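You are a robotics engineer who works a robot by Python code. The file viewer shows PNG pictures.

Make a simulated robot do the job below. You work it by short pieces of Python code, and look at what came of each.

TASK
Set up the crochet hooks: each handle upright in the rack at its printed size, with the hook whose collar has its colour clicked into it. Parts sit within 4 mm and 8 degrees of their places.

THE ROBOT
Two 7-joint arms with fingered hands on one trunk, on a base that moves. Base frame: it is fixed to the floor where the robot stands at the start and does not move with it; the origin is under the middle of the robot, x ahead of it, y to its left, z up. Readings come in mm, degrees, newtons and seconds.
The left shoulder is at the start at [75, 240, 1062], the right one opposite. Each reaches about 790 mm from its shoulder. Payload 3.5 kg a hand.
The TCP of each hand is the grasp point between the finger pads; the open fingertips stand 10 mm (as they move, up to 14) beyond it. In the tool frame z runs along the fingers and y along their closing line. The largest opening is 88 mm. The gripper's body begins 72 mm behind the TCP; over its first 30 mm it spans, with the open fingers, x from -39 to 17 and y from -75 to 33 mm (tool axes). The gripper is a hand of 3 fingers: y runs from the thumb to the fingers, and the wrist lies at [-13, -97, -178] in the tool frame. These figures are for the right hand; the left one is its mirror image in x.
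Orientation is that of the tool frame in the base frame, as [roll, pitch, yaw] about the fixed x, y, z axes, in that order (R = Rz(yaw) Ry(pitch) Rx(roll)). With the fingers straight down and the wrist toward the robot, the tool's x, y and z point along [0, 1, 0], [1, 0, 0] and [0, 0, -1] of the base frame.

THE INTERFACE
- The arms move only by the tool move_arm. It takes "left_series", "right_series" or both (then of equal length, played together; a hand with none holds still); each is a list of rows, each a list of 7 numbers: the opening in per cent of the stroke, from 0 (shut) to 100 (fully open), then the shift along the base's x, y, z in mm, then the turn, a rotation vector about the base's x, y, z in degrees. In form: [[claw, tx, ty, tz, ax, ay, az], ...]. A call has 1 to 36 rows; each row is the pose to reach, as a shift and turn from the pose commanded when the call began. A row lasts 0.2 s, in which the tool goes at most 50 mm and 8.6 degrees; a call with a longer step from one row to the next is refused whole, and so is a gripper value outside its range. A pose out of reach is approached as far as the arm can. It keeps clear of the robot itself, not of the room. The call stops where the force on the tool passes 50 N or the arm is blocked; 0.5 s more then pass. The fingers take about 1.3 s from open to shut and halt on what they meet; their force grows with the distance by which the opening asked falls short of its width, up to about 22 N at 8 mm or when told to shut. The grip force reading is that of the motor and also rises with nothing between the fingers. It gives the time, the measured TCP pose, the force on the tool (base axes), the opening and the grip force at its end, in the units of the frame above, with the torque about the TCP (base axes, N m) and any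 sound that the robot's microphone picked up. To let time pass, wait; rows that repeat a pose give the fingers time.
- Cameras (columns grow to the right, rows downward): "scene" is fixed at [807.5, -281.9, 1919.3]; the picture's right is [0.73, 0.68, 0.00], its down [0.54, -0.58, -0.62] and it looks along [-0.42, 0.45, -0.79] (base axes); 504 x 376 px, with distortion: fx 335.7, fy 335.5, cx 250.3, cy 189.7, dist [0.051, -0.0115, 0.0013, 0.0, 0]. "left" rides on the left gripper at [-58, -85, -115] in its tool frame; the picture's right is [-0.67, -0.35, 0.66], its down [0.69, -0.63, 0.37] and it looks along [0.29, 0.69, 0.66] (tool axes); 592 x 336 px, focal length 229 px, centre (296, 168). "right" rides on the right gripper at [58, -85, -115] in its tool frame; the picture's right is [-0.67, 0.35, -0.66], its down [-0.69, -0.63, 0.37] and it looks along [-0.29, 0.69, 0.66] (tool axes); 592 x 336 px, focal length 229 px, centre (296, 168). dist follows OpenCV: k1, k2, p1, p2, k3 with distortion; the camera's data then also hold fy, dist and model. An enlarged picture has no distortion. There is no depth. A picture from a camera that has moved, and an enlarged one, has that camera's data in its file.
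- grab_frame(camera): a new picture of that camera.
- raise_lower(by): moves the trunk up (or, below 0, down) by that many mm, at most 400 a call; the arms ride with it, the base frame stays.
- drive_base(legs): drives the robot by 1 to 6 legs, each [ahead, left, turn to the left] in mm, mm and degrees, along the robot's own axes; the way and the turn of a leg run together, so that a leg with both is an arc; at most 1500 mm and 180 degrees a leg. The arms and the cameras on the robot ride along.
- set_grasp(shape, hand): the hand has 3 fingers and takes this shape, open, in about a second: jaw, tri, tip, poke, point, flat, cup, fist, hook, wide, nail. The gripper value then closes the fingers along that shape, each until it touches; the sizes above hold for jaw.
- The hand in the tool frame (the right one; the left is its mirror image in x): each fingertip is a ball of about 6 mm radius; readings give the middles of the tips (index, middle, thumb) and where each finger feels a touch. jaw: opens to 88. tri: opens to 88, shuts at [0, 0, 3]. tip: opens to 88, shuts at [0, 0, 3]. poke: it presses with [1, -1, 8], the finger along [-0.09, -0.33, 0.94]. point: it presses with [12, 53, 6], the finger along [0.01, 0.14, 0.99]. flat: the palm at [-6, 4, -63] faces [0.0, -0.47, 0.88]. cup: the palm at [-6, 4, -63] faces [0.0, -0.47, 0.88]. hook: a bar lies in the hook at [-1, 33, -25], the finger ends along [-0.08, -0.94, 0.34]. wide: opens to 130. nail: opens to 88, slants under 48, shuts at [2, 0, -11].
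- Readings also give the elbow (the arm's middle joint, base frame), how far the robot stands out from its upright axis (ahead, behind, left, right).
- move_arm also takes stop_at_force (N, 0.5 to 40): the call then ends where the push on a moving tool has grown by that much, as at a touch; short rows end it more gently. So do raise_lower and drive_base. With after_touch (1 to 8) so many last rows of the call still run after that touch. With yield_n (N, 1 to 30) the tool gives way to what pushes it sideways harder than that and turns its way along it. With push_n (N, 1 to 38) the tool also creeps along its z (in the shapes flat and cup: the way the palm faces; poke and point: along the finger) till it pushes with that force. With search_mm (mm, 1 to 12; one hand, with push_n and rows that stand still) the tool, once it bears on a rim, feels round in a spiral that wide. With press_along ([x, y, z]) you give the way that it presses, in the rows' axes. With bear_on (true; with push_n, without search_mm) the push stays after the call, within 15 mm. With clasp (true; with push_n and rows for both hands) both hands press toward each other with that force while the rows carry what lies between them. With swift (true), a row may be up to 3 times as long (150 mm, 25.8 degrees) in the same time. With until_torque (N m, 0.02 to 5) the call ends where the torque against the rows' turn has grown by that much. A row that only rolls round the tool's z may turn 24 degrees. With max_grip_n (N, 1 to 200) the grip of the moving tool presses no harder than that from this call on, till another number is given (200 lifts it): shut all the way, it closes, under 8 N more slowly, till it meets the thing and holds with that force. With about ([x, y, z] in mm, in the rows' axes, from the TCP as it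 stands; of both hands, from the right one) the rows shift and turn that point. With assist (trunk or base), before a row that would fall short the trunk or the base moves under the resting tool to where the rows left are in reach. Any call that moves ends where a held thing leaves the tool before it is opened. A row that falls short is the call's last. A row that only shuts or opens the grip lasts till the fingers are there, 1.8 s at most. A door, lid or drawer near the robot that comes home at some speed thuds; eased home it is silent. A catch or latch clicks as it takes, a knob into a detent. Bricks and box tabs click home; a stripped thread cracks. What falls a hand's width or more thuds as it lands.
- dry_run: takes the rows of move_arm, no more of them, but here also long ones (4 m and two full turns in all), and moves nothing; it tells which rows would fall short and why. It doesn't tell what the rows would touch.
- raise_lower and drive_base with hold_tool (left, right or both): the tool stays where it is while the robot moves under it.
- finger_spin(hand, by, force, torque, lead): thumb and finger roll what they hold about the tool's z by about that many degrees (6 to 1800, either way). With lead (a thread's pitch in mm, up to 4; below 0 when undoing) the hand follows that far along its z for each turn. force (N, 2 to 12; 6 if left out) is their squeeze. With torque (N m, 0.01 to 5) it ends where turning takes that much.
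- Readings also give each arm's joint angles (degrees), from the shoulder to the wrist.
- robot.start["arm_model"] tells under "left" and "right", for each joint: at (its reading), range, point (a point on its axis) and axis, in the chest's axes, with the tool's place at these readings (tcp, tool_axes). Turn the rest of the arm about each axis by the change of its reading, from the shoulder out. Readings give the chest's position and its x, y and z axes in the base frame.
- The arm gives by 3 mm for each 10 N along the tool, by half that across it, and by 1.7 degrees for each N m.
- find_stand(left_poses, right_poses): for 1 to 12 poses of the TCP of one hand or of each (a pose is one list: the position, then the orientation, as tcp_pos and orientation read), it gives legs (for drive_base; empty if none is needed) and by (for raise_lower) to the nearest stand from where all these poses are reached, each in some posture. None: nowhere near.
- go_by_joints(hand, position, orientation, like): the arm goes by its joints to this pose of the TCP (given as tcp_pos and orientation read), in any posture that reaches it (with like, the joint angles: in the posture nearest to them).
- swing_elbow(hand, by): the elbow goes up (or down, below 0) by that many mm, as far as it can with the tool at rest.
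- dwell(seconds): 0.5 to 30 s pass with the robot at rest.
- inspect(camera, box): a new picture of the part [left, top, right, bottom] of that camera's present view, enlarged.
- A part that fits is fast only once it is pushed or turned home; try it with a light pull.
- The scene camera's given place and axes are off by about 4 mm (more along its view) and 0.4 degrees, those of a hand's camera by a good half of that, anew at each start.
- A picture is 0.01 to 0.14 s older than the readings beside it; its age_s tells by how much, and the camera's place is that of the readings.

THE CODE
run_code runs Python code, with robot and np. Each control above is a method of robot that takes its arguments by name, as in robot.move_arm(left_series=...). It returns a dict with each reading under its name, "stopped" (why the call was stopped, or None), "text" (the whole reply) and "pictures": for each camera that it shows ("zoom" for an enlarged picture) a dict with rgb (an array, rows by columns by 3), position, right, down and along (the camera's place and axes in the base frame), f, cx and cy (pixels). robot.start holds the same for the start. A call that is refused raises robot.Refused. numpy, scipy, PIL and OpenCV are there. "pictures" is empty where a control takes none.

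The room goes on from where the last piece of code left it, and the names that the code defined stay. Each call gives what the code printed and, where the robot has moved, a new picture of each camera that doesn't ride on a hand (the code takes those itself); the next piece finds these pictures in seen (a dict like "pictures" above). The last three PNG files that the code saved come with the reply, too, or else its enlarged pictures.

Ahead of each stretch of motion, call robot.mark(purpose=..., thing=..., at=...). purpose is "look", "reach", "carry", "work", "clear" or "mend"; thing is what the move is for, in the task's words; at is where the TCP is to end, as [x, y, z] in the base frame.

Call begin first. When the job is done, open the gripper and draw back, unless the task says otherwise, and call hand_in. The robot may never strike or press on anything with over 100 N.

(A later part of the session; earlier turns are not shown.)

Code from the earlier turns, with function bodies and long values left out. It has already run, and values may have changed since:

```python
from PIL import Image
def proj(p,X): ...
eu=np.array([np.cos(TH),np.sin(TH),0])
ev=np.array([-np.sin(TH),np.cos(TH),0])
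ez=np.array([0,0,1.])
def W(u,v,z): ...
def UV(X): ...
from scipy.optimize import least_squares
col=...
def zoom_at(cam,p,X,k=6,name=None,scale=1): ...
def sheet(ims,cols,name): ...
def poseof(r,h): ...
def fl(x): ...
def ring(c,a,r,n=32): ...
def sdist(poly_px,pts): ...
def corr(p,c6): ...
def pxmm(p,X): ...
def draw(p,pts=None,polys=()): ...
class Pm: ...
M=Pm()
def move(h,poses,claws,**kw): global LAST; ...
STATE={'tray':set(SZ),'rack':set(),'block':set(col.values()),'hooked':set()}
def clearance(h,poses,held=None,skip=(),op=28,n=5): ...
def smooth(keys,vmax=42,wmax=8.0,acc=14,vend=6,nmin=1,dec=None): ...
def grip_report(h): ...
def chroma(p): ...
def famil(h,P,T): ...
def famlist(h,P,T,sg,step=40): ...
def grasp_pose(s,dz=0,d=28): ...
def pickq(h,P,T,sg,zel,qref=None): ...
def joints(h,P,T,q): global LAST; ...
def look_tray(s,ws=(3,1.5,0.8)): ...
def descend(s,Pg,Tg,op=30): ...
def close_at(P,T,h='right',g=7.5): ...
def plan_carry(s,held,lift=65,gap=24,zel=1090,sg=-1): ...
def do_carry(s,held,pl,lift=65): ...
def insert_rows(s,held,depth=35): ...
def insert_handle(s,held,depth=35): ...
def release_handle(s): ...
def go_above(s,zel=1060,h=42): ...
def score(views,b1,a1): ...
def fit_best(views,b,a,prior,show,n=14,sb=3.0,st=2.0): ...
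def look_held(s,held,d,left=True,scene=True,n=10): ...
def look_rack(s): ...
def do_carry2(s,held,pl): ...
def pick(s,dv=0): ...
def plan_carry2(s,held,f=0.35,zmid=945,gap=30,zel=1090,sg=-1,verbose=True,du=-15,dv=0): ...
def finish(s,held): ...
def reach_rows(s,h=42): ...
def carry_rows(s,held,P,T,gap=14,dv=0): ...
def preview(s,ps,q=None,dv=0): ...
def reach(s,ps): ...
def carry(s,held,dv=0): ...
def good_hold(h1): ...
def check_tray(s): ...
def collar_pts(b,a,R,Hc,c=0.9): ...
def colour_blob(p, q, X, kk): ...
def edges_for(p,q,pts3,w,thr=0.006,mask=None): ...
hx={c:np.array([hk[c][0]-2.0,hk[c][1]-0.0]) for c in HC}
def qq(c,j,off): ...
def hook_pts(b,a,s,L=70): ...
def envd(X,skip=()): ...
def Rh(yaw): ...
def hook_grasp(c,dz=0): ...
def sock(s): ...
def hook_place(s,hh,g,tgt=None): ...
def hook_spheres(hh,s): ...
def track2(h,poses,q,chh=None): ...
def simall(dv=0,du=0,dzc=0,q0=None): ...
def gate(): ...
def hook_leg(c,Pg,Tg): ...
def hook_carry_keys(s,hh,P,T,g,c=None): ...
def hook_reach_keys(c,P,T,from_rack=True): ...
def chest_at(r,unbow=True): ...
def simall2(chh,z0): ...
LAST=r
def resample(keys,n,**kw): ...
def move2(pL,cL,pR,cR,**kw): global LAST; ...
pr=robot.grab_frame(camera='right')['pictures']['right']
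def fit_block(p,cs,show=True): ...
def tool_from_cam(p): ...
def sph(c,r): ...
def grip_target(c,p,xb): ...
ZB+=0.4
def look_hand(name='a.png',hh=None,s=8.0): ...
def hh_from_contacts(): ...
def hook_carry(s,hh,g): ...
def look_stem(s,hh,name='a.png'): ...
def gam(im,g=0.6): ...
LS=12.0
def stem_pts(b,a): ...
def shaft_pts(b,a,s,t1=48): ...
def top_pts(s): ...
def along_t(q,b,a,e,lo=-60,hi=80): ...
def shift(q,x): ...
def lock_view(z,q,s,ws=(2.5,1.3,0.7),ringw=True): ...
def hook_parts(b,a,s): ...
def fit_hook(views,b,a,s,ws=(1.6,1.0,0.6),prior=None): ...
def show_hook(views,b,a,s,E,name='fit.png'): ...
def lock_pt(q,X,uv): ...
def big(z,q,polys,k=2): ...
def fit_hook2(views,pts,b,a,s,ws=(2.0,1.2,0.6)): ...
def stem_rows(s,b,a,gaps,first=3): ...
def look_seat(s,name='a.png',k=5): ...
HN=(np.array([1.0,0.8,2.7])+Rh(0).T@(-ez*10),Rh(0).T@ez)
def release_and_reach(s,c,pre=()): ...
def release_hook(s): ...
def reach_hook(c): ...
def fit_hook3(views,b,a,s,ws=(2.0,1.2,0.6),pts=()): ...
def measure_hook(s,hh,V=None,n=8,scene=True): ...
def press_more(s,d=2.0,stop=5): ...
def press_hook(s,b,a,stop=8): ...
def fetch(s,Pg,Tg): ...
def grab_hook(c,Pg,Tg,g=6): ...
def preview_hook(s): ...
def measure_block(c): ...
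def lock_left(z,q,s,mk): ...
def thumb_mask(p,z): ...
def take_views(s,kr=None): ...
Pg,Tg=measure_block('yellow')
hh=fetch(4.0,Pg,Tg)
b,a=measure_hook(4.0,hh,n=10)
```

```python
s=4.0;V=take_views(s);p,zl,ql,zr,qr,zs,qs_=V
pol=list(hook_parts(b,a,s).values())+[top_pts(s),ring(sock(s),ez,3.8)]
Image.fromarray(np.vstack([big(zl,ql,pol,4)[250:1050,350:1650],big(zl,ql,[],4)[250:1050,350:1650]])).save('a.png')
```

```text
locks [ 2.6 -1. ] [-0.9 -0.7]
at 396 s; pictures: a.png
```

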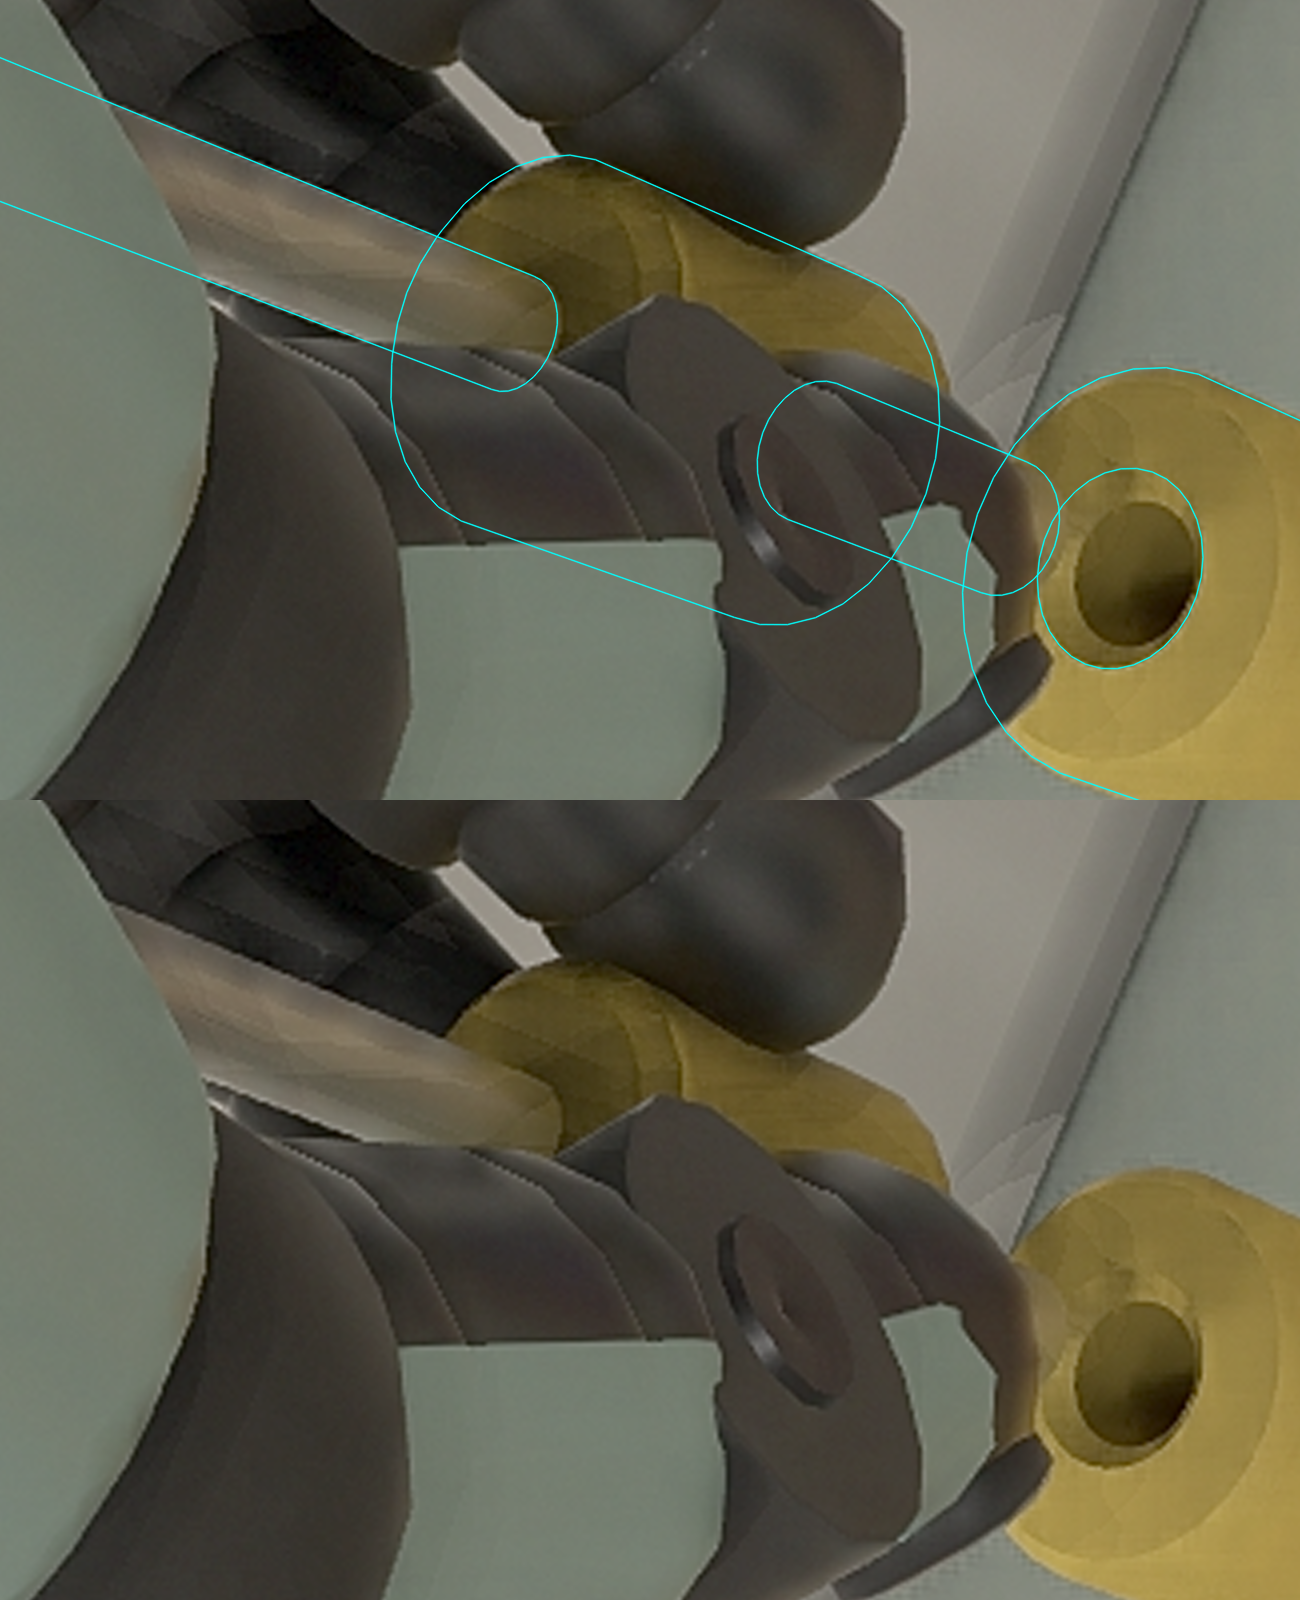

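```python
ok=press_hook(4.0,b,a)
```

```text
t 398.9 stop None uvz [770.  128.1 939.9] F [0.2 0.  2.7] w 5.2 g 6.1 q [ 59.  45. -54.  94.  70. -69.  48.] elb [ 502.  412. 1110.]
   > left_touch: [[-0.8, 3.2, 3.0], [7.2, 5.8, 3.7], [2.1, -5.9, 2.1]]
   > left joints allow a turn about the tool's z of: [100.0, -100.0]
   > heard: snap
  tip [ -2.6   0.4 -14.2] heard snap
at 399 s; pictures: scene, seat.png
```

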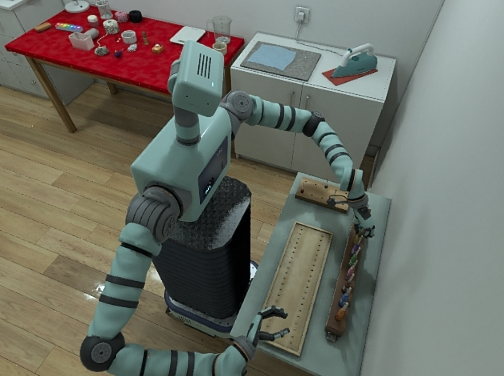

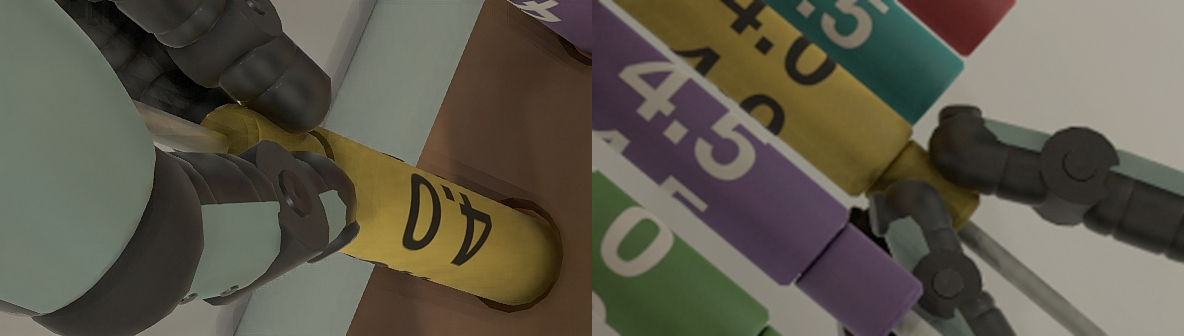

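```python
release_hook(4.0)
GATE=(716,232,968,-50);GP=np.array([0.1,0.8,2.7])
assert preview_hook(3.5)
reach_hook('teal')
Pg,Tg=measure_block('teal')
```

```text
t 401.2 stop None uvz [784.1 150.9 968.4] F [0.6 0.2 0.4] w 27.9 g 0.0 q [ 61.  48. -52.  93.  76. -70.  45.] elb [ 505.  423. 1126.]
   > left joints allow a turn about the tool's z of: [100.0, -90.0]
  preview pick (array([ 29.,  67., -41.,  97., 113., -56., -34.]), array([ 369.,  521., 1101.]), np.float64(0.0)) place (array([ 59.,  53., -54.,  96.,  76., -65.,  43.]), array([ 487.,  444., 1130.]), np.float64(0.0)) margin 39.0 4 step 15.0 err 0.0
10 (array([ 31.,  70., -40., 100., 115., -57., -31.]), array([ 369.,  528., 1118.]), np.float64(0.0)) [('index', 'hook4.0', 14, 0), ('thumb', 'grey', 25, 8), ('middle', 'rack3.5', 29, 0)] (109, 'grey')
 t 404.2 stop None uvz [656.6 304.7 886. ] F [0.2 0.7 0.1] w 27.9 g 0.0 q [ 30.  70. -39. 101. 114. -57. -30.] elb [ 367.  533. 1120.]
   > left joints allow a turn about the tool's z of: [220.0, -130.0]
  hooks appear shifted by [-0.3  1.7 -0.1] score 175 ['teal', 'grey', 'red']
  move [ -2.1  -0.3 -30.4]
at 404 s; pictures: scene, fit.png
```

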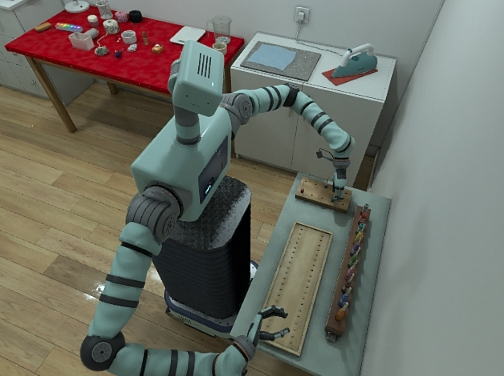

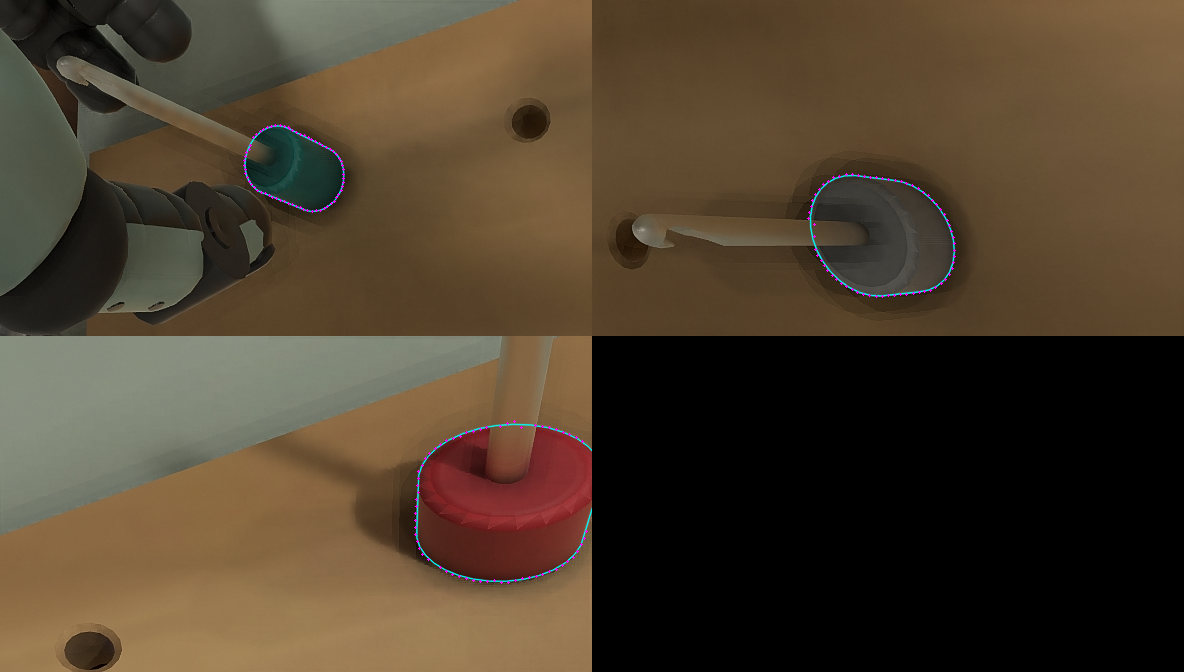

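```python
hh=fetch(3.5,Pg,Tg)
b,a=measure_hook(3.5,hh,n=12)
```

```text
t 405.9 stop None uvz [654.4 304.3 855.9] F [-0.2  0.2  0.4] w 25.8 g 0.1 q [ 28.  67. -40.  98. 112. -55. -34.] elb [ 366.  523. 1102.]
   > left joints allow a turn about the tool's z of: [210.0, -180.0]
 t 407.8 stop None uvz [654.3 304.3 856. ] F [-0.4 -0.4 -0.7] w 10.1 g 4.4 q [ 28.  67. -40.  98. 112. -55. -34.] elb [ 366.  523. 1102.]
   > left_mean force: [0.07, -0.02, 0.04]
   > left_touch: [[-3.0, 5.2, 3.3], [5.3, 4.7, 3.1], [-0.5, -6.0, 2.4]]
   > right_mean force: [0.02, 0.11, 0.1]
   > left joints allow a turn about the tool's z of: [210.0, -180.0]
  tips [[-4.6, 8.3, 2.7], [9.4, 7.7, 3.0], [0.5, -10.5, 1.5]] contact minus tip z [0.6 0.1 0.9] mean 0.7 span 18.6
  hh [ 0.9 -0.2 12.8]
11 (array([ 57.,  51., -54.,  94.,  73., -63.,  42.]), array([ 484.,  440., 1119.]), np.float64(0.0)) [('index', 'hook4.0', 20, 7), ('held', 'rack3.0', 26, 5)] (90, 'grey')
 t 411.2 stop None uvz [770.8 176.2 959.1] F [ 0.3 -0.  -0.3] w 6.2 g 6.2 q [ 58.  52. -52.  97.  76. -67.  43.] elb [ 486.  447. 1127.]
   > left_touch: [[-2.8, 4.4, 3.3], [5.9, 3.4, 3.5], [0.3, -5.9, 2.7]]
   > left joints allow a turn about the tool's z of: [110.0, -90.0]
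  tips [[-4.8, 8.0, 3.3], [10.0, 6.7, 3.3], [-0.5, -10.4, 1.4]] contact minus tip z [0.  0.2 1.3] mean 0.7 span 17.9
  locks [0.4 0.7] [-0.8 -1.1]
  scores [144, 144, 144, 144, 143, 142, 135, 131, 130, 110, 96, 81] 
  tips [[-1.6, 1.2, 5.0], [-1.6, 1.1, 5.0], [-1.6, 1.1, 5.0]] lean [ 0.3 -0.8] in tool [ 0.8 -0.2  2.1]
at 411 s; pictures: scene, fit.png
```

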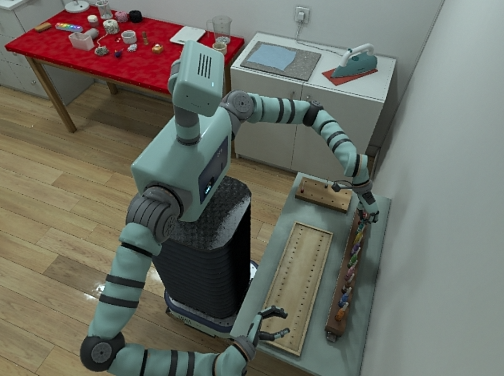

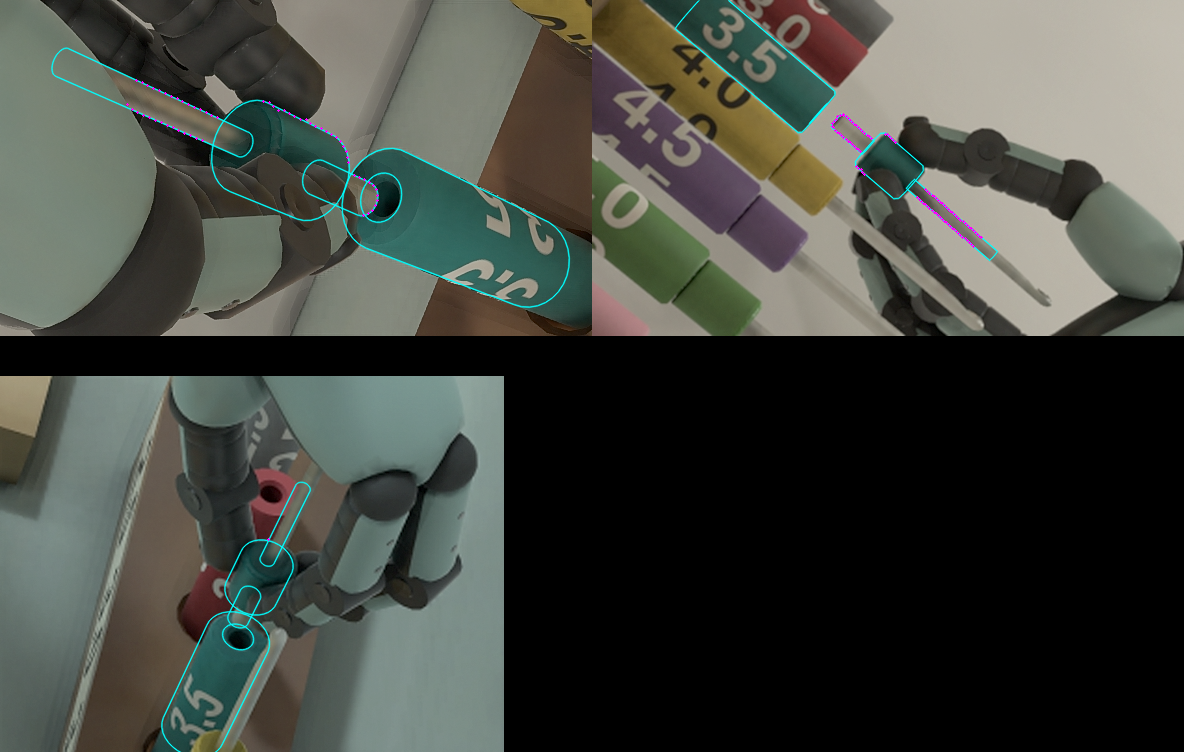

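```python
ok=press_hook(3.5,b,a)
```

```text
t 413.5 stop None uvz [773.1 175.9 940.7] F [0.1 0.6 1.8] w 6.3 g 6.6 q [ 56.  51. -52.  96.  72. -64.  42.] elb [ 485.  444. 1116.]
   > left_touch: [[-2.5, 4.6, 3.5], [5.9, 4.0, 3.2], [-0.6, -6.6, 1.7]]
   > left joints allow a turn about the tool's z of: [110.0, -100.0]
  tip [  1.1   0.6 -13.4] heard None
at 413 s; pictures: scene, seat.png
```

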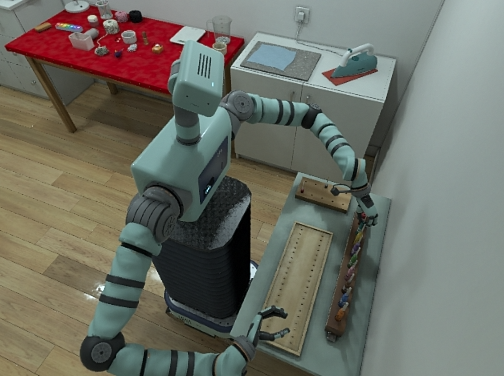

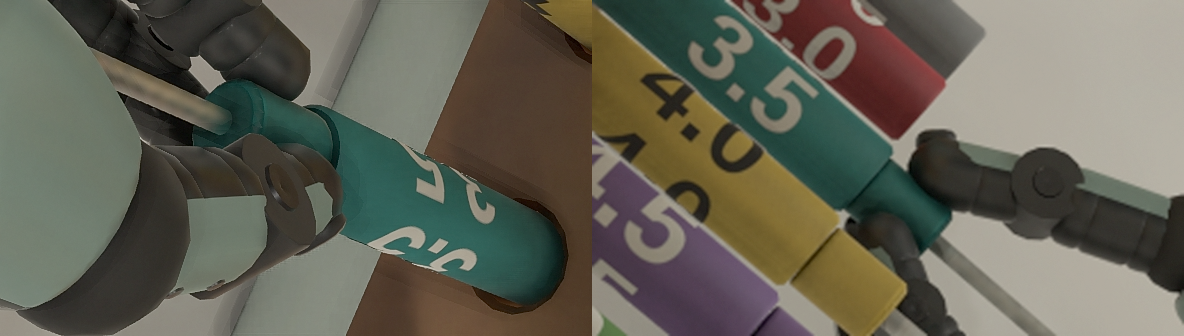

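```python
ok=press_more(3.5,2.2,6)
```

```text
t 414.4 stop None uvz [774.  176.2 940.9] F [0.1 1.  6.5] w 6.7 g 5.8 q [ 56.  51. -52.  96.  72. -64.  42.] elb [ 481.  446. 1113.]
   > left_touch: [[-3.4, 4.0, 2.9], [5.9, 4.6, 2.9], [0.1, -5.8, 2.6]]
   > left joints allow a turn about the tool's z of: [100.0, -100.0]
   > heard: snap
  heard snap
at 414 s; pictures: scene, seat.png
```

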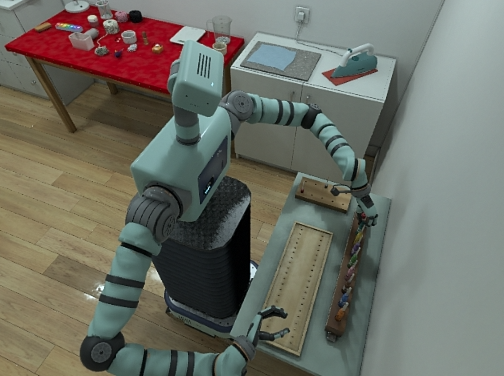

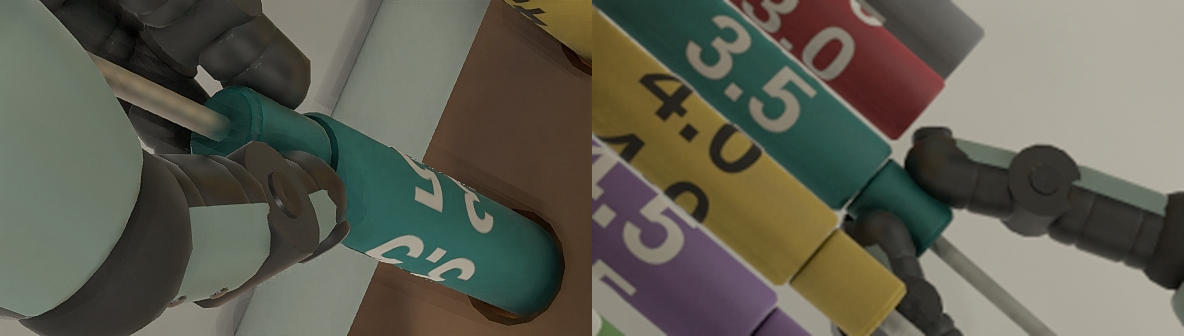

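```python
def release_hook(s,out=26,up=30):
    P,T=poseof(LAST,'left');X=T[:,0].copy();X[2]=0;X/=np.linalg.norm(X)
    Pe=P+ez*up+X*26+ev*(out-26);ps=[(P,T)]+smooth([(P,T),(P+ez*14+X*2,T),(Pe,T)],vend=16)
    robot.mark(purpose='clear',thing=f'{col[s]} hook',at=fl(Pe))
    r=move('left',ps,31);STATE['hooked'].add(s);return r
def press_hook(s,b,a,stop=8):
    ps=stem_rows(s,b,a,[2.5,0.5,-2,-4.8,-7.6,-10.2,-12.4,-14.2,-15.6],first=2)
    P0,T0=poseof(LAST,'left');tip0=T0.T@(b-a*LS-P0)
    robot.mark(purpose='work',thing=f'{col[s]} hook',at=fl(ps[-1][0]))
    r=move('left',ps,0,stop_at_force=stop)
    P,T=poseof(LAST,'left');print('  tip',UV(P+T@tip0-sock(s)),'heard',r.get('heard'))
    X=sock(s)+ez*4;p=robot.grab_frame(camera='left')['pictures']['left'];dist=np.linalg.norm(pr['position']-X)
    sheet([gam(zoom_at('left',p,X,k=5)['rgb'],0.75),gam(zoom_at('right',pr,X,k=min(14,dist/35))['rgb'],0.75)],2,'seat.png')
    return r.get('heard')=='snap'
release_hook(3.5,50,34)
print(preview_hook(3.0))
P,T=poseof(LAST,'left');Pg,Tg=hook_grasp('red');ps=smooth([(P,T)]+hook_leg('red',Pg,Tg)[:0:-1],dec=8,vend=5,vmax=12)
print(clearance('left',ps,skip=('red',),n=3,op=27))
```

```text
t 418.1 stop None uvz [785.3 222.3 970.7] F [ 0.3 -0.2  0.4] w 27.4 g 0.1 q [ 57.  57. -49.  94.  81. -63.  34.] elb [ 474.  464. 1137.]
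   > left joints allow a turn about the tool's z of: [100.0, -100.0]
  preview pick (array([ 11.,  85., -41., 122., 103., -35., -33.]), array([ 294.,  558., 1164.]), np.float64(0.0)) place (array([ 55.,  58., -49.,  96.,  80., -63.,  35.]), array([ 466.,  467., 1131.]), np.float64(0.0)) margin 14.0 4 step 13.0 err 0.0
True
[('index', 'hook3.5', 19, 2), ('middle', 'rack3.0', 31, 2), ('index', 'rack3.0', 32, 1)]
at 418 s; pictures: scene
```

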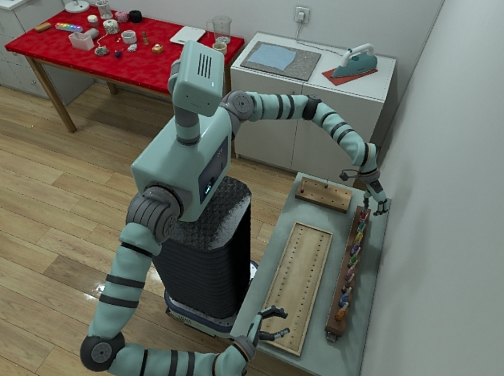

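```python
reach_hook('red')
Pg,Tg=measure_block('red')
```

```text
11 (array([ 12.,  89., -39., 125., 106., -35., -32.]), array([ 293.,  561., 1190.]), np.float64(0.0)) [('index', 'hook3.5', 21, 0), ('middle', 'rack3.0', 32, 0), ('thumb', 'block', 34, 9)] (133, 'red')
 t 420.7 stop None uvz [530.6 304.2 887.2] F [-0.3 -0.1 -0.3] w 27.4 g 0.0 q [ 12.  89. -38. 126. 106. -35. -31.] elb [ 291.  564. 1190.]
   > left joints allow a turn about the tool's z of: [230.0, -10.0]
  hooks appear shifted by [-0.7  1.1  0.3] score 60 ['red']
  move [ -1.5   0.3 -29.9]
at 421 s; pictures: scene, fit.png
```

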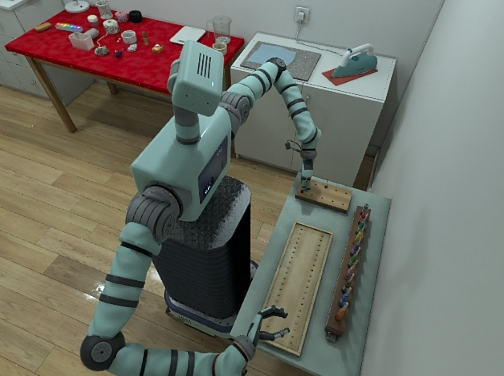

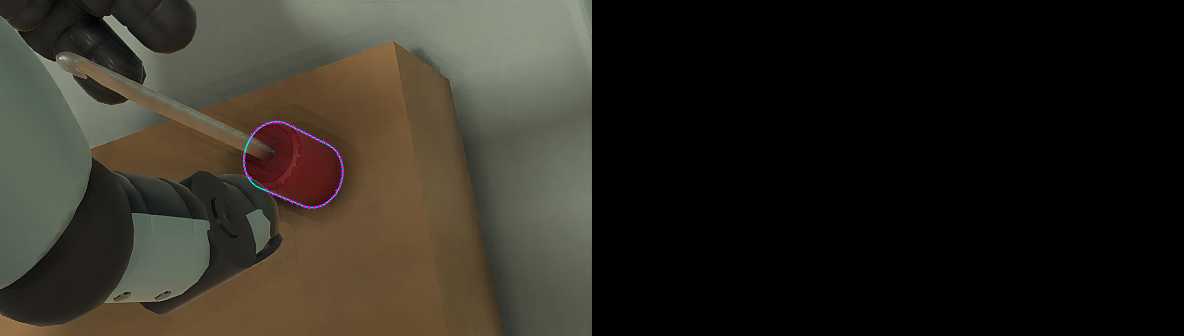

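```python
hh=fetch(3.0,Pg,Tg)
b,a=measure_hook(3.0,hh,n=12)
```

```text
t 422.4 stop None uvz [526.2 304.3 856.6] F [-0.2  0.2  0.2] w 25.5 g 0.0 q [ 11.  85. -41. 123. 101. -35. -31.] elb [ 294.  560. 1166.]
   > left joints allow a turn about the tool's z of: [230.0, -10.0]
 t 424.5 stop None uvz [526.3 304.1 856.5] F [-0.2 -1.3  0.1] w 12.8 g 4.7 q [ 11.  85. -41. 123. 101. -35. -31.] elb [ 294.  562. 1167.]
   > left_mean force: [-0.04, -0.08, 0.19]
   > left_touch: [[-2.7, 4.8, 3.8], -, [1.2, -6.3, 1.4]]
   > right_mean force: [-0.02, -0.06, 0.0]
   > left joints allow a turn about the tool's z of: [230.0, -10.0]
  not three contacts [[-2.7, 4.8, 3.8], None, [1.2, -6.3, 1.4]]
Traceback (most recent call last):
  File "code224", line 1, in <module>
    hh=fetch(3.0,Pg,Tg)
  File "code198", line 2, in fetch
    c=col[s];ok=grab_hook(c,Pg,Tg);assert ok
                                          ^^
AssertionError
at 425 s; pictures: scene
```

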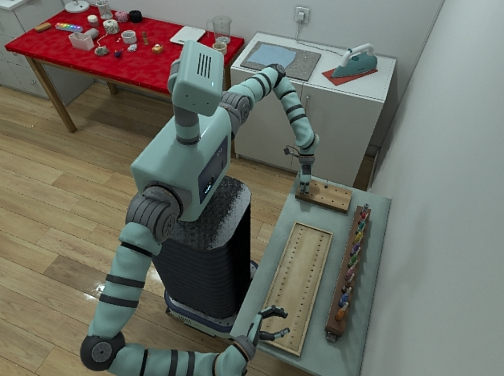

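```python
print(LAST['left_fingertips'])
P,T=poseof(LAST,'left');r=move('left',[(P,T)]*3,0);ok=grip_report('left');print(LAST['left_fingertips'])
look_hand(s=3.0)
```

```text
[[-4.8, 8.9, 2.6], [9.1, 10.4, 2.1], [-0.2, -11.3, 1.5]]
 t 425.6 stop None uvz [526.2 304.  856.6] F [ 0.9 -0.5  0.5] w 10.1 g 5.5 q [ 11.  85. -41. 123. 101. -35. -31.] elb [ 294.  562. 1167.]
   > left_mean force: [-0.08, -0.4, 0.15]
   > left_touch: [[-3.3, 6.3, 3.1], [4.5, 6.1, 3.3], [0.6, -5.9, 2.4]]
   > right_mean force: [0.03, -0.03, 0.19]
   > left joints allow a turn about the tool's z of: [230.0, -10.0]
  tips [[-4.8, 8.9, 2.6], [8.6, 10.3, 3.7], [0.0, -9.7, 2.2]] contact minus tip z [ 0.5 -0.4  0.2] mean 0.2 span 19.1
[[-4.8, 8.9, 2.6], [8.6, 10.3, 3.7], [0.0, -9.7, 2.2]]
at 426 s; pictures: scene, a.png
```

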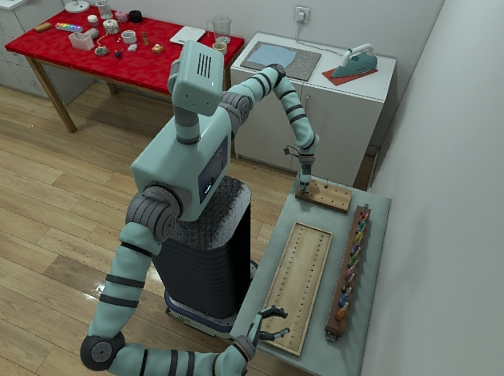

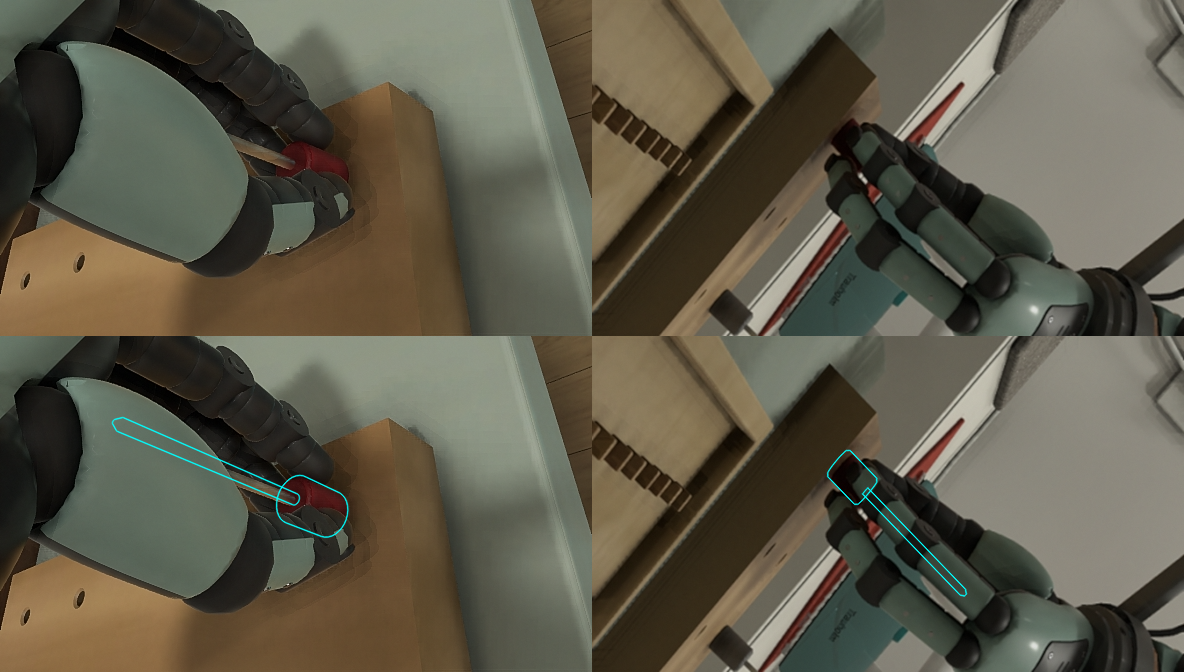

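```python
hh=(HN[0]+np.array([0.2,-0.7,0.1]),HN[1])
hook_carry(3.0,hh,18.5)
b,a=measure_hook(3.0,hh,n=12)
```

```text
12 (array([ 53.,  56., -50.,  94.,  77., -61.,  34.]), array([ 463.,  463., 1121.]), np.float64(0.0)) [('index', 'hook3.5', 18, 7), ('index', 'rack3.5', 34, 8)] (132, 'grey')
 t 428.5 stop None uvz [775.1 219.4 959.3] F [0.5 0.5 0.4] w 9.7 g 5.6 q [ 55.  57. -49.  96.  80. -64.  36.] elb [ 466.  469. 1131.]
   > left_touch: [[-1.7, 4.8, 2.3], [6.8, 5.4, 1.0], [1.2, -5.1, 2.0]]
   > left joints allow a turn about the tool's z of: [110.0, -90.0]
  tips [[-3.9, 7.0, 3.3], [8.6, 10.3, 3.7], [0.0, -9.7, 2.2]] contact minus tip z [-1.  -2.7 -0.2] mean -0.9 span 17.9
  locks [ 1.  -1.1] [-2.2 -0.2]
  scores [134, 134, 134, 132, 123, 115, 105, 103, 97, 89, 76, 72] 
  tips [[3.1, -0.3, 4.7], [3.1, -0.3, 4.7], [3.1, -0.3, 5.6]] lean [ 1.8 -0.7] in tool [2.9 0.2 3.4]
at 428 s; pictures: scene, fit.png
```

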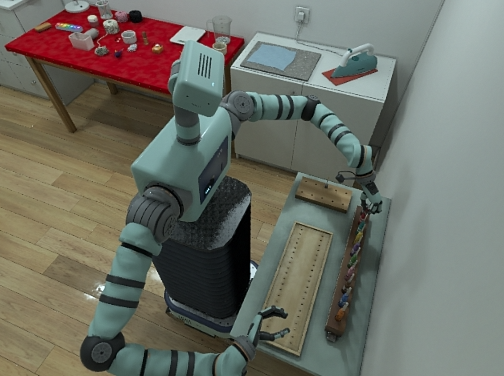

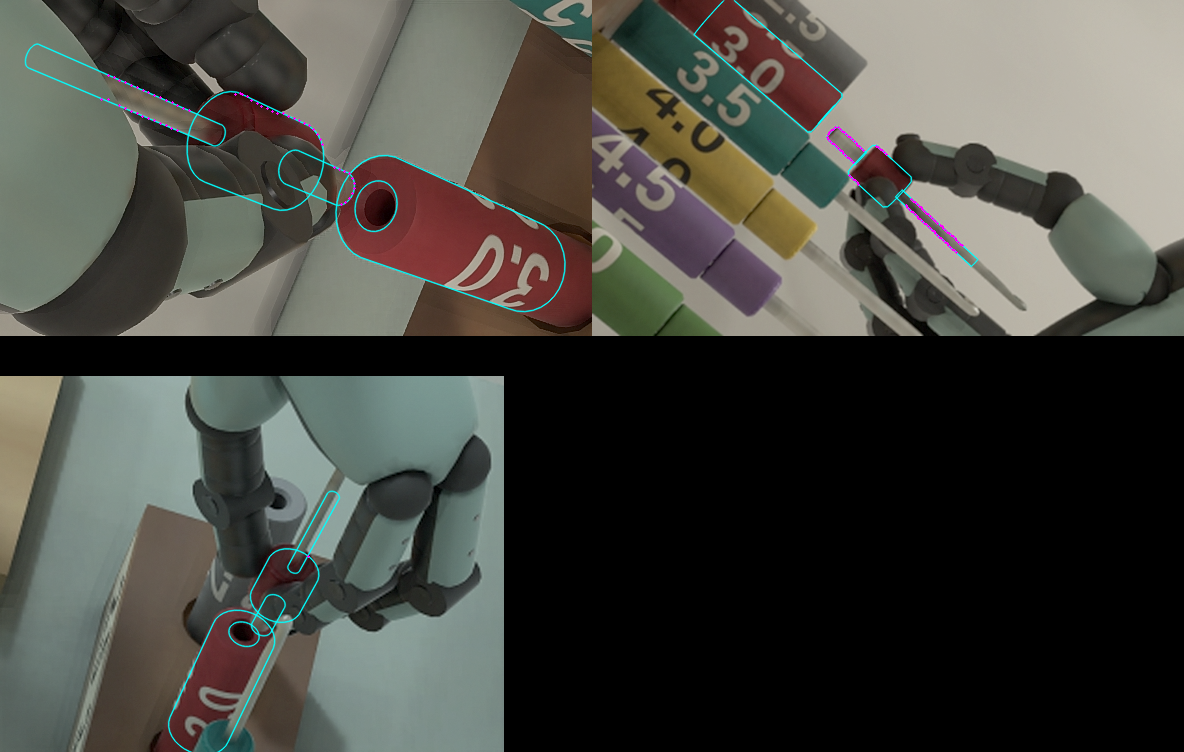

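```python
s=3.0;V=take_views(s);p,zl,ql,zr,qr,zs,qs_=V
pol=list(hook_parts(b,a,s).values())+[top_pts(s),ring(sock(s),ez,3.8)]
Image.fromarray(np.vstack([big(zr,qr,pol,5)[300:1000,750:1750],big(zr,qr,[],5)[300:1000,750:1750]])).save('a.png')
Image.fromarray(big(zs,qs_,pol,4)[350:1200,700:1500]).save('b.png');print(pxmm(qr,sock(s))*5,pxmm(qs_,sock(s))*4)
```

```text
locks [ 1.  -1.1] [-2.2 -0.2]
16.20801692779534 15.576726390295
at 428 s; pictures: a.png, b.png
```

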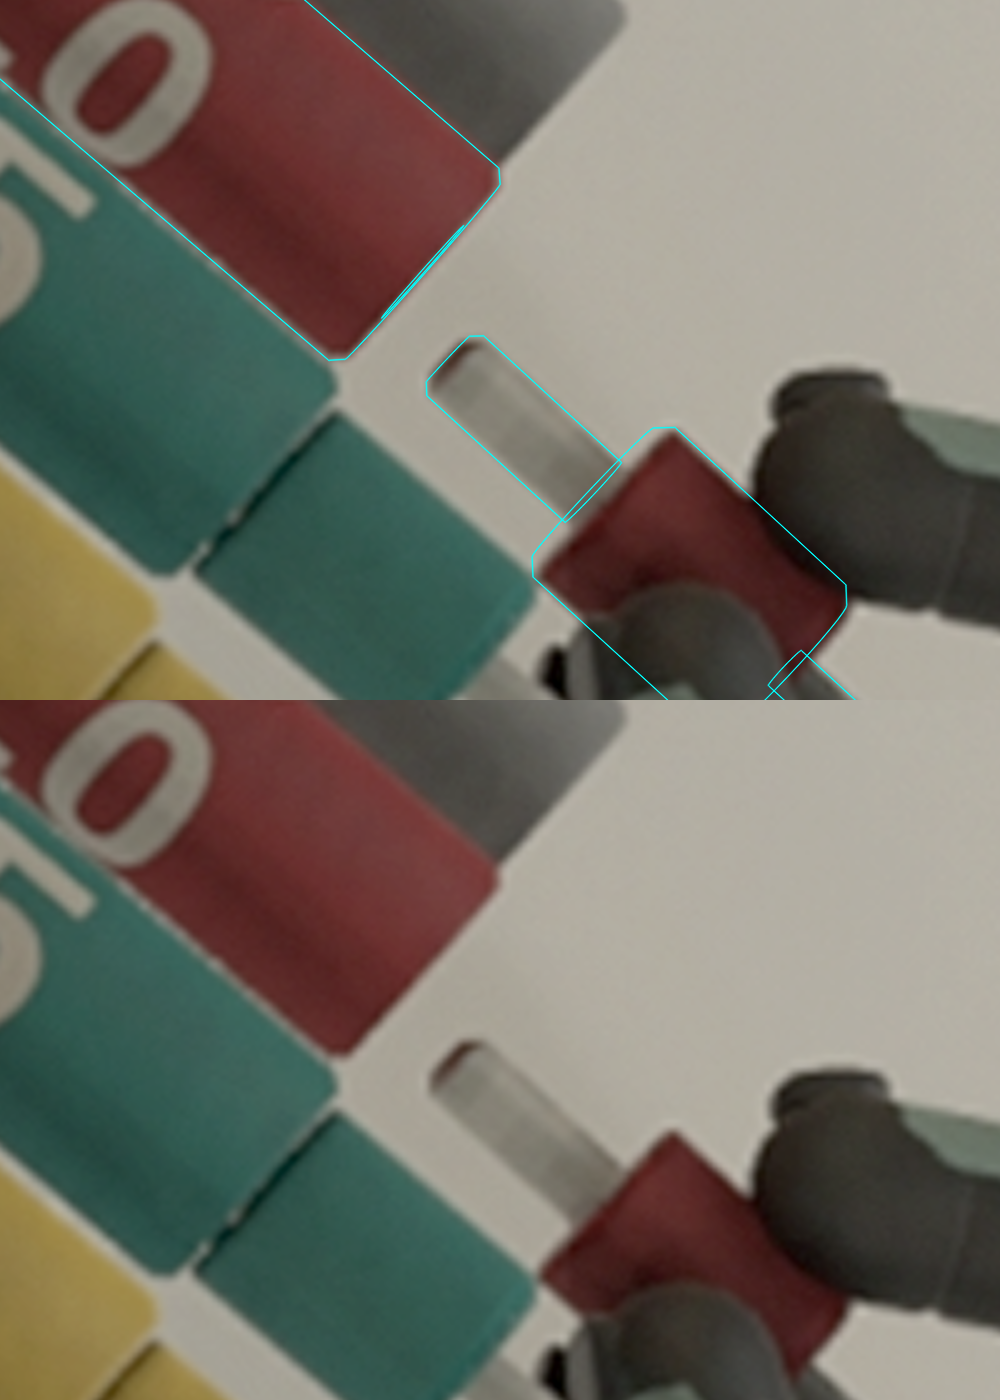

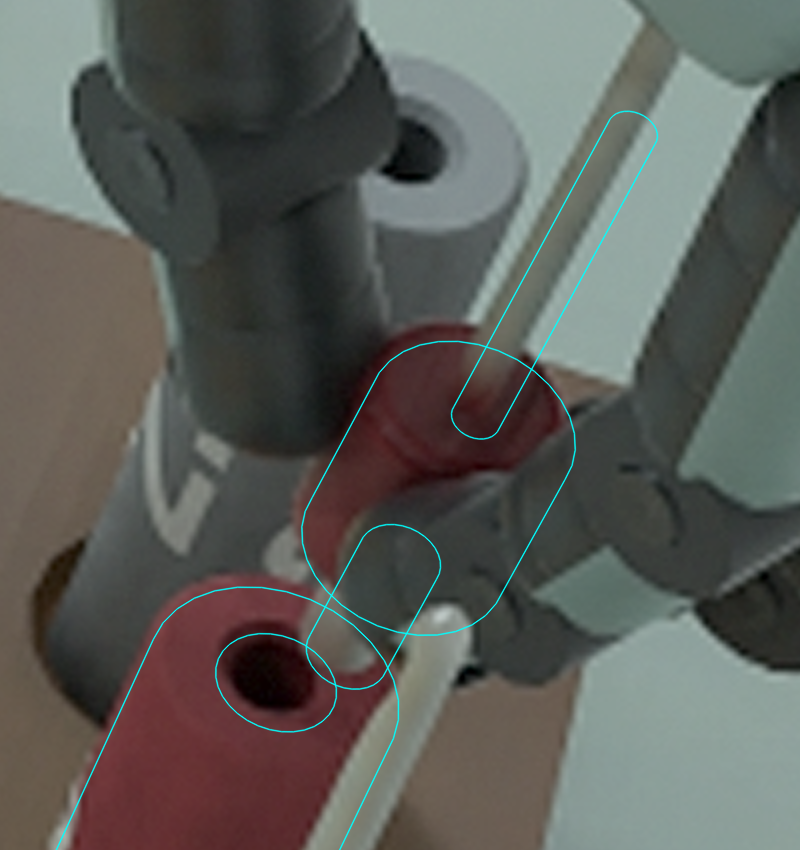

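```python
def press_hook(s,b,a,stop=8,first=2):
    ps=stem_rows(s,b,a,[3.0,1.0,-1.6,-4.5,-7.4,-10.2,-12.4,-14.2,-15.6],first=first)
    P0,T0=poseof(LAST,'left');tip0=T0.T@(b-a*LS-P0)
    robot.mark(purpose='work',thing=f'{col[s]} hook',at=fl(ps[-1][0]))
    r=move('left',ps,0,stop_at_force=stop)
    P,T=poseof(LAST,'left');print('  tip',UV(P+T@tip0-sock(s)),'heard',r.get('heard'))
    X=sock(s)+ez*4;p=robot.grab_frame(camera='left')['pictures']['left'];dist=np.linalg.norm(pr['position']-X)
    sheet([gam(zoom_at('left',p,X,k=5)['rgb'],0.75),gam(zoom_at('right',pr,X,k=min(14,dist/35))['rgb'],0.75)],2,'seat.png')
    return r.get('heard')=='snap'
ok=press_hook(3.0,b,a)
```

```text
t 430.8 stop None uvz [770.  220.6 940.5] F [0.5 0.1 4.2] w 8.2 g 5.4 q [ 52.  57. -49.  97.  75. -60.  36.] elb [ 461.  470. 1119.]
   > left_touch: [[-1.1, 3.4, 2.8], [6.6, 5.3, 2.3], [1.1, -5.9, 1.3]]
   > left joints allow a turn about the tool's z of: [120.0, -100.0]
   > heard: snap
  tip [ -1.2   0.6 -14.1] heard snap
at 431 s; pictures: scene, seat.png
```

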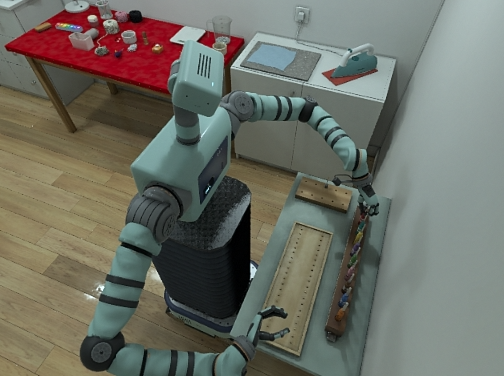

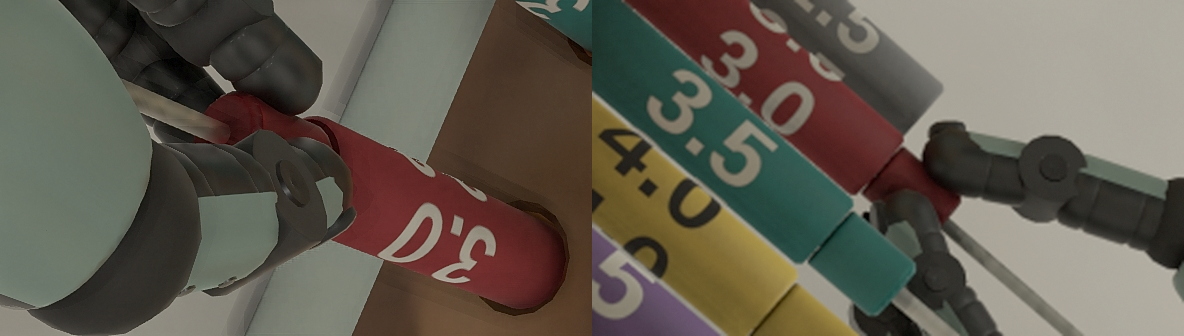

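```python
release_hook(3.0,50,34)
assert preview_hook(2.5)
P,T=poseof(LAST,'left');Pg,Tg=hook_grasp('grey');ps=smooth([(P,T)]+hook_leg('grey',Pg,Tg)[:0:-1],dec=8,vend=5,vmax=12)
cl=clearance('left',ps,skip=('grey',),n=3,op=27);print(cl);assert cl[0][2]>=14
reach_hook('grey')
Pg,Tg=measure_block('grey')
```

```text
t 433.2 stop None uvz [783.5 266.5 974. ] F [-0.1 -0.5  1.1] w 28.8 g 0.0 q [ 53.  62. -46.  94.  85. -60.  27.] elb [ 451.  490. 1143.]
   > left joints allow a turn about the tool's z of: [100.0, -100.0]
  preview pick (array([ 18.,  75., -34.,  99., 122., -54., -47.]), array([ 321.,  545., 1127.]), np.float64(0.0)) place (array([ 53.,  63., -49.,  94.,  85., -58.,  27.]), array([ 448.,  488., 1144.]), np.float64(0.0)) margin 35.0 5 step 14.0 err 0.0
[('index', 'hook3.0', 19, 1), ('thumb', 'block', 34, 21), ('middle', 'rack2.5', 34, 2)]
10 (array([ 18.,  79., -33., 102., 125., -55., -44.]), array([ 320.,  551., 1148.]), np.float64(0.0)) [('index', 'hook3.0', 20, 0), ('thumb', 'block', 34, 8), ('middle', 'rack2.5', 34, 0)] (142, 'wall')
 t 435.6 stop None uvz [611.2 365.8 885.8] F [-0.9  0.5  0.9] w 28.8 g 0.1 q [ 17.  79. -31. 103. 124. -55. -44.] elb [ 314.  552. 1146.]
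   > left joints allow a turn about the tool's z of: [210.0, -20.0]
  hooks appear shifted by [0.2 1.8 1.2] score 66 ['grey']
  move [ -2.4  -0.7 -27. ]
at 436 s; pictures: scene, fit.png
```

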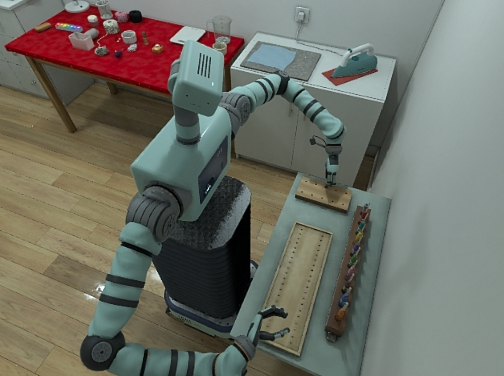

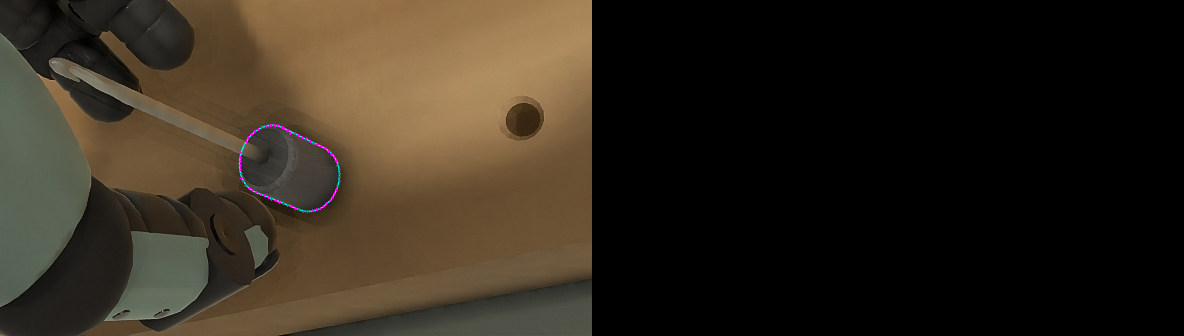

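```python
p=robot.grab_frame(camera='left')['pictures']['left'];Pc,Tc=tool_from_cam(p);P,T=poseof(LAST,'left');print(UV(Pc),UV(P),UV(hook_grasp('grey',30)[0]))
# use the empty holes of the block as further marks
q=corr(p,M.v['cl']);obs=[]
for c in ('yellow','pink','blue','green','red'):
    X=W(*hx[c],ZB);uv=proj(q,X)[0]
    if 12<uv[0]<580 and 12<uv[1]<324:
        z=zoom_at('left',p,X,k=6);obs.append((c,z,corr(z,M.v['cl'])))
x=eu*0.2+ev*1.8+ez*1.2
zc=zoom_at('left',p,W(*hx['grey'],ZB+8),k=4);qc=corr(zc,M.v['cl']);R0=4.2
for w in (1.5,0.9,0.6):
    E=[edges_for(z,qq_,ring(W(*hx[c],ZB)+x,ez,R0),w,0.004) for c,z,qq_ in obs];ec,kc=edges_for(zc,qc,collar_pts(W(*hx['grey'],ZB)+x,ez,6.4,16.1),w)
    f=lambda y:np.concatenate([sdist(proj(qq_,ring(W(*hx[c],ZB)+y[:3],ez,y[3])),e)/kk for (c,z,qq_),(e,kk) in zip(obs,E) if len(e)]+[sdist(proj(qc,collar_pts(W(*hx['grey'],ZB)+y[:3],ez,6.4,16.1)),ec)/kc])
    y=least_squares(f,np.r_[x,R0],loss='cauchy',f_scale=0.2,x_scale=1.0).x;x,R0=y[:3],y[3]
print(UV(x),R0,[len(e) for e,_ in E])
sheet([draw(z,e,[proj(qq_,ring(W(*hx[c],ZB)+x,ez,R0))]) for (c,z,qq_),(e,kk) in zip(obs,E)][:4],2,'a.png')
Pg2,Tg=grip_target('grey',p,x);print(UV(Pg2-P))
```

```text
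[614.5 367.1 884.7] [611.2 365.8 885.8] [611.9 364.6 886.5]
[1.  1.3 0.1] 3.7743996964828654 [20, 27, 21, 20, 26]
[ -1.6  -1.2 -28.2]
at 436 s; pictures: a.png
```

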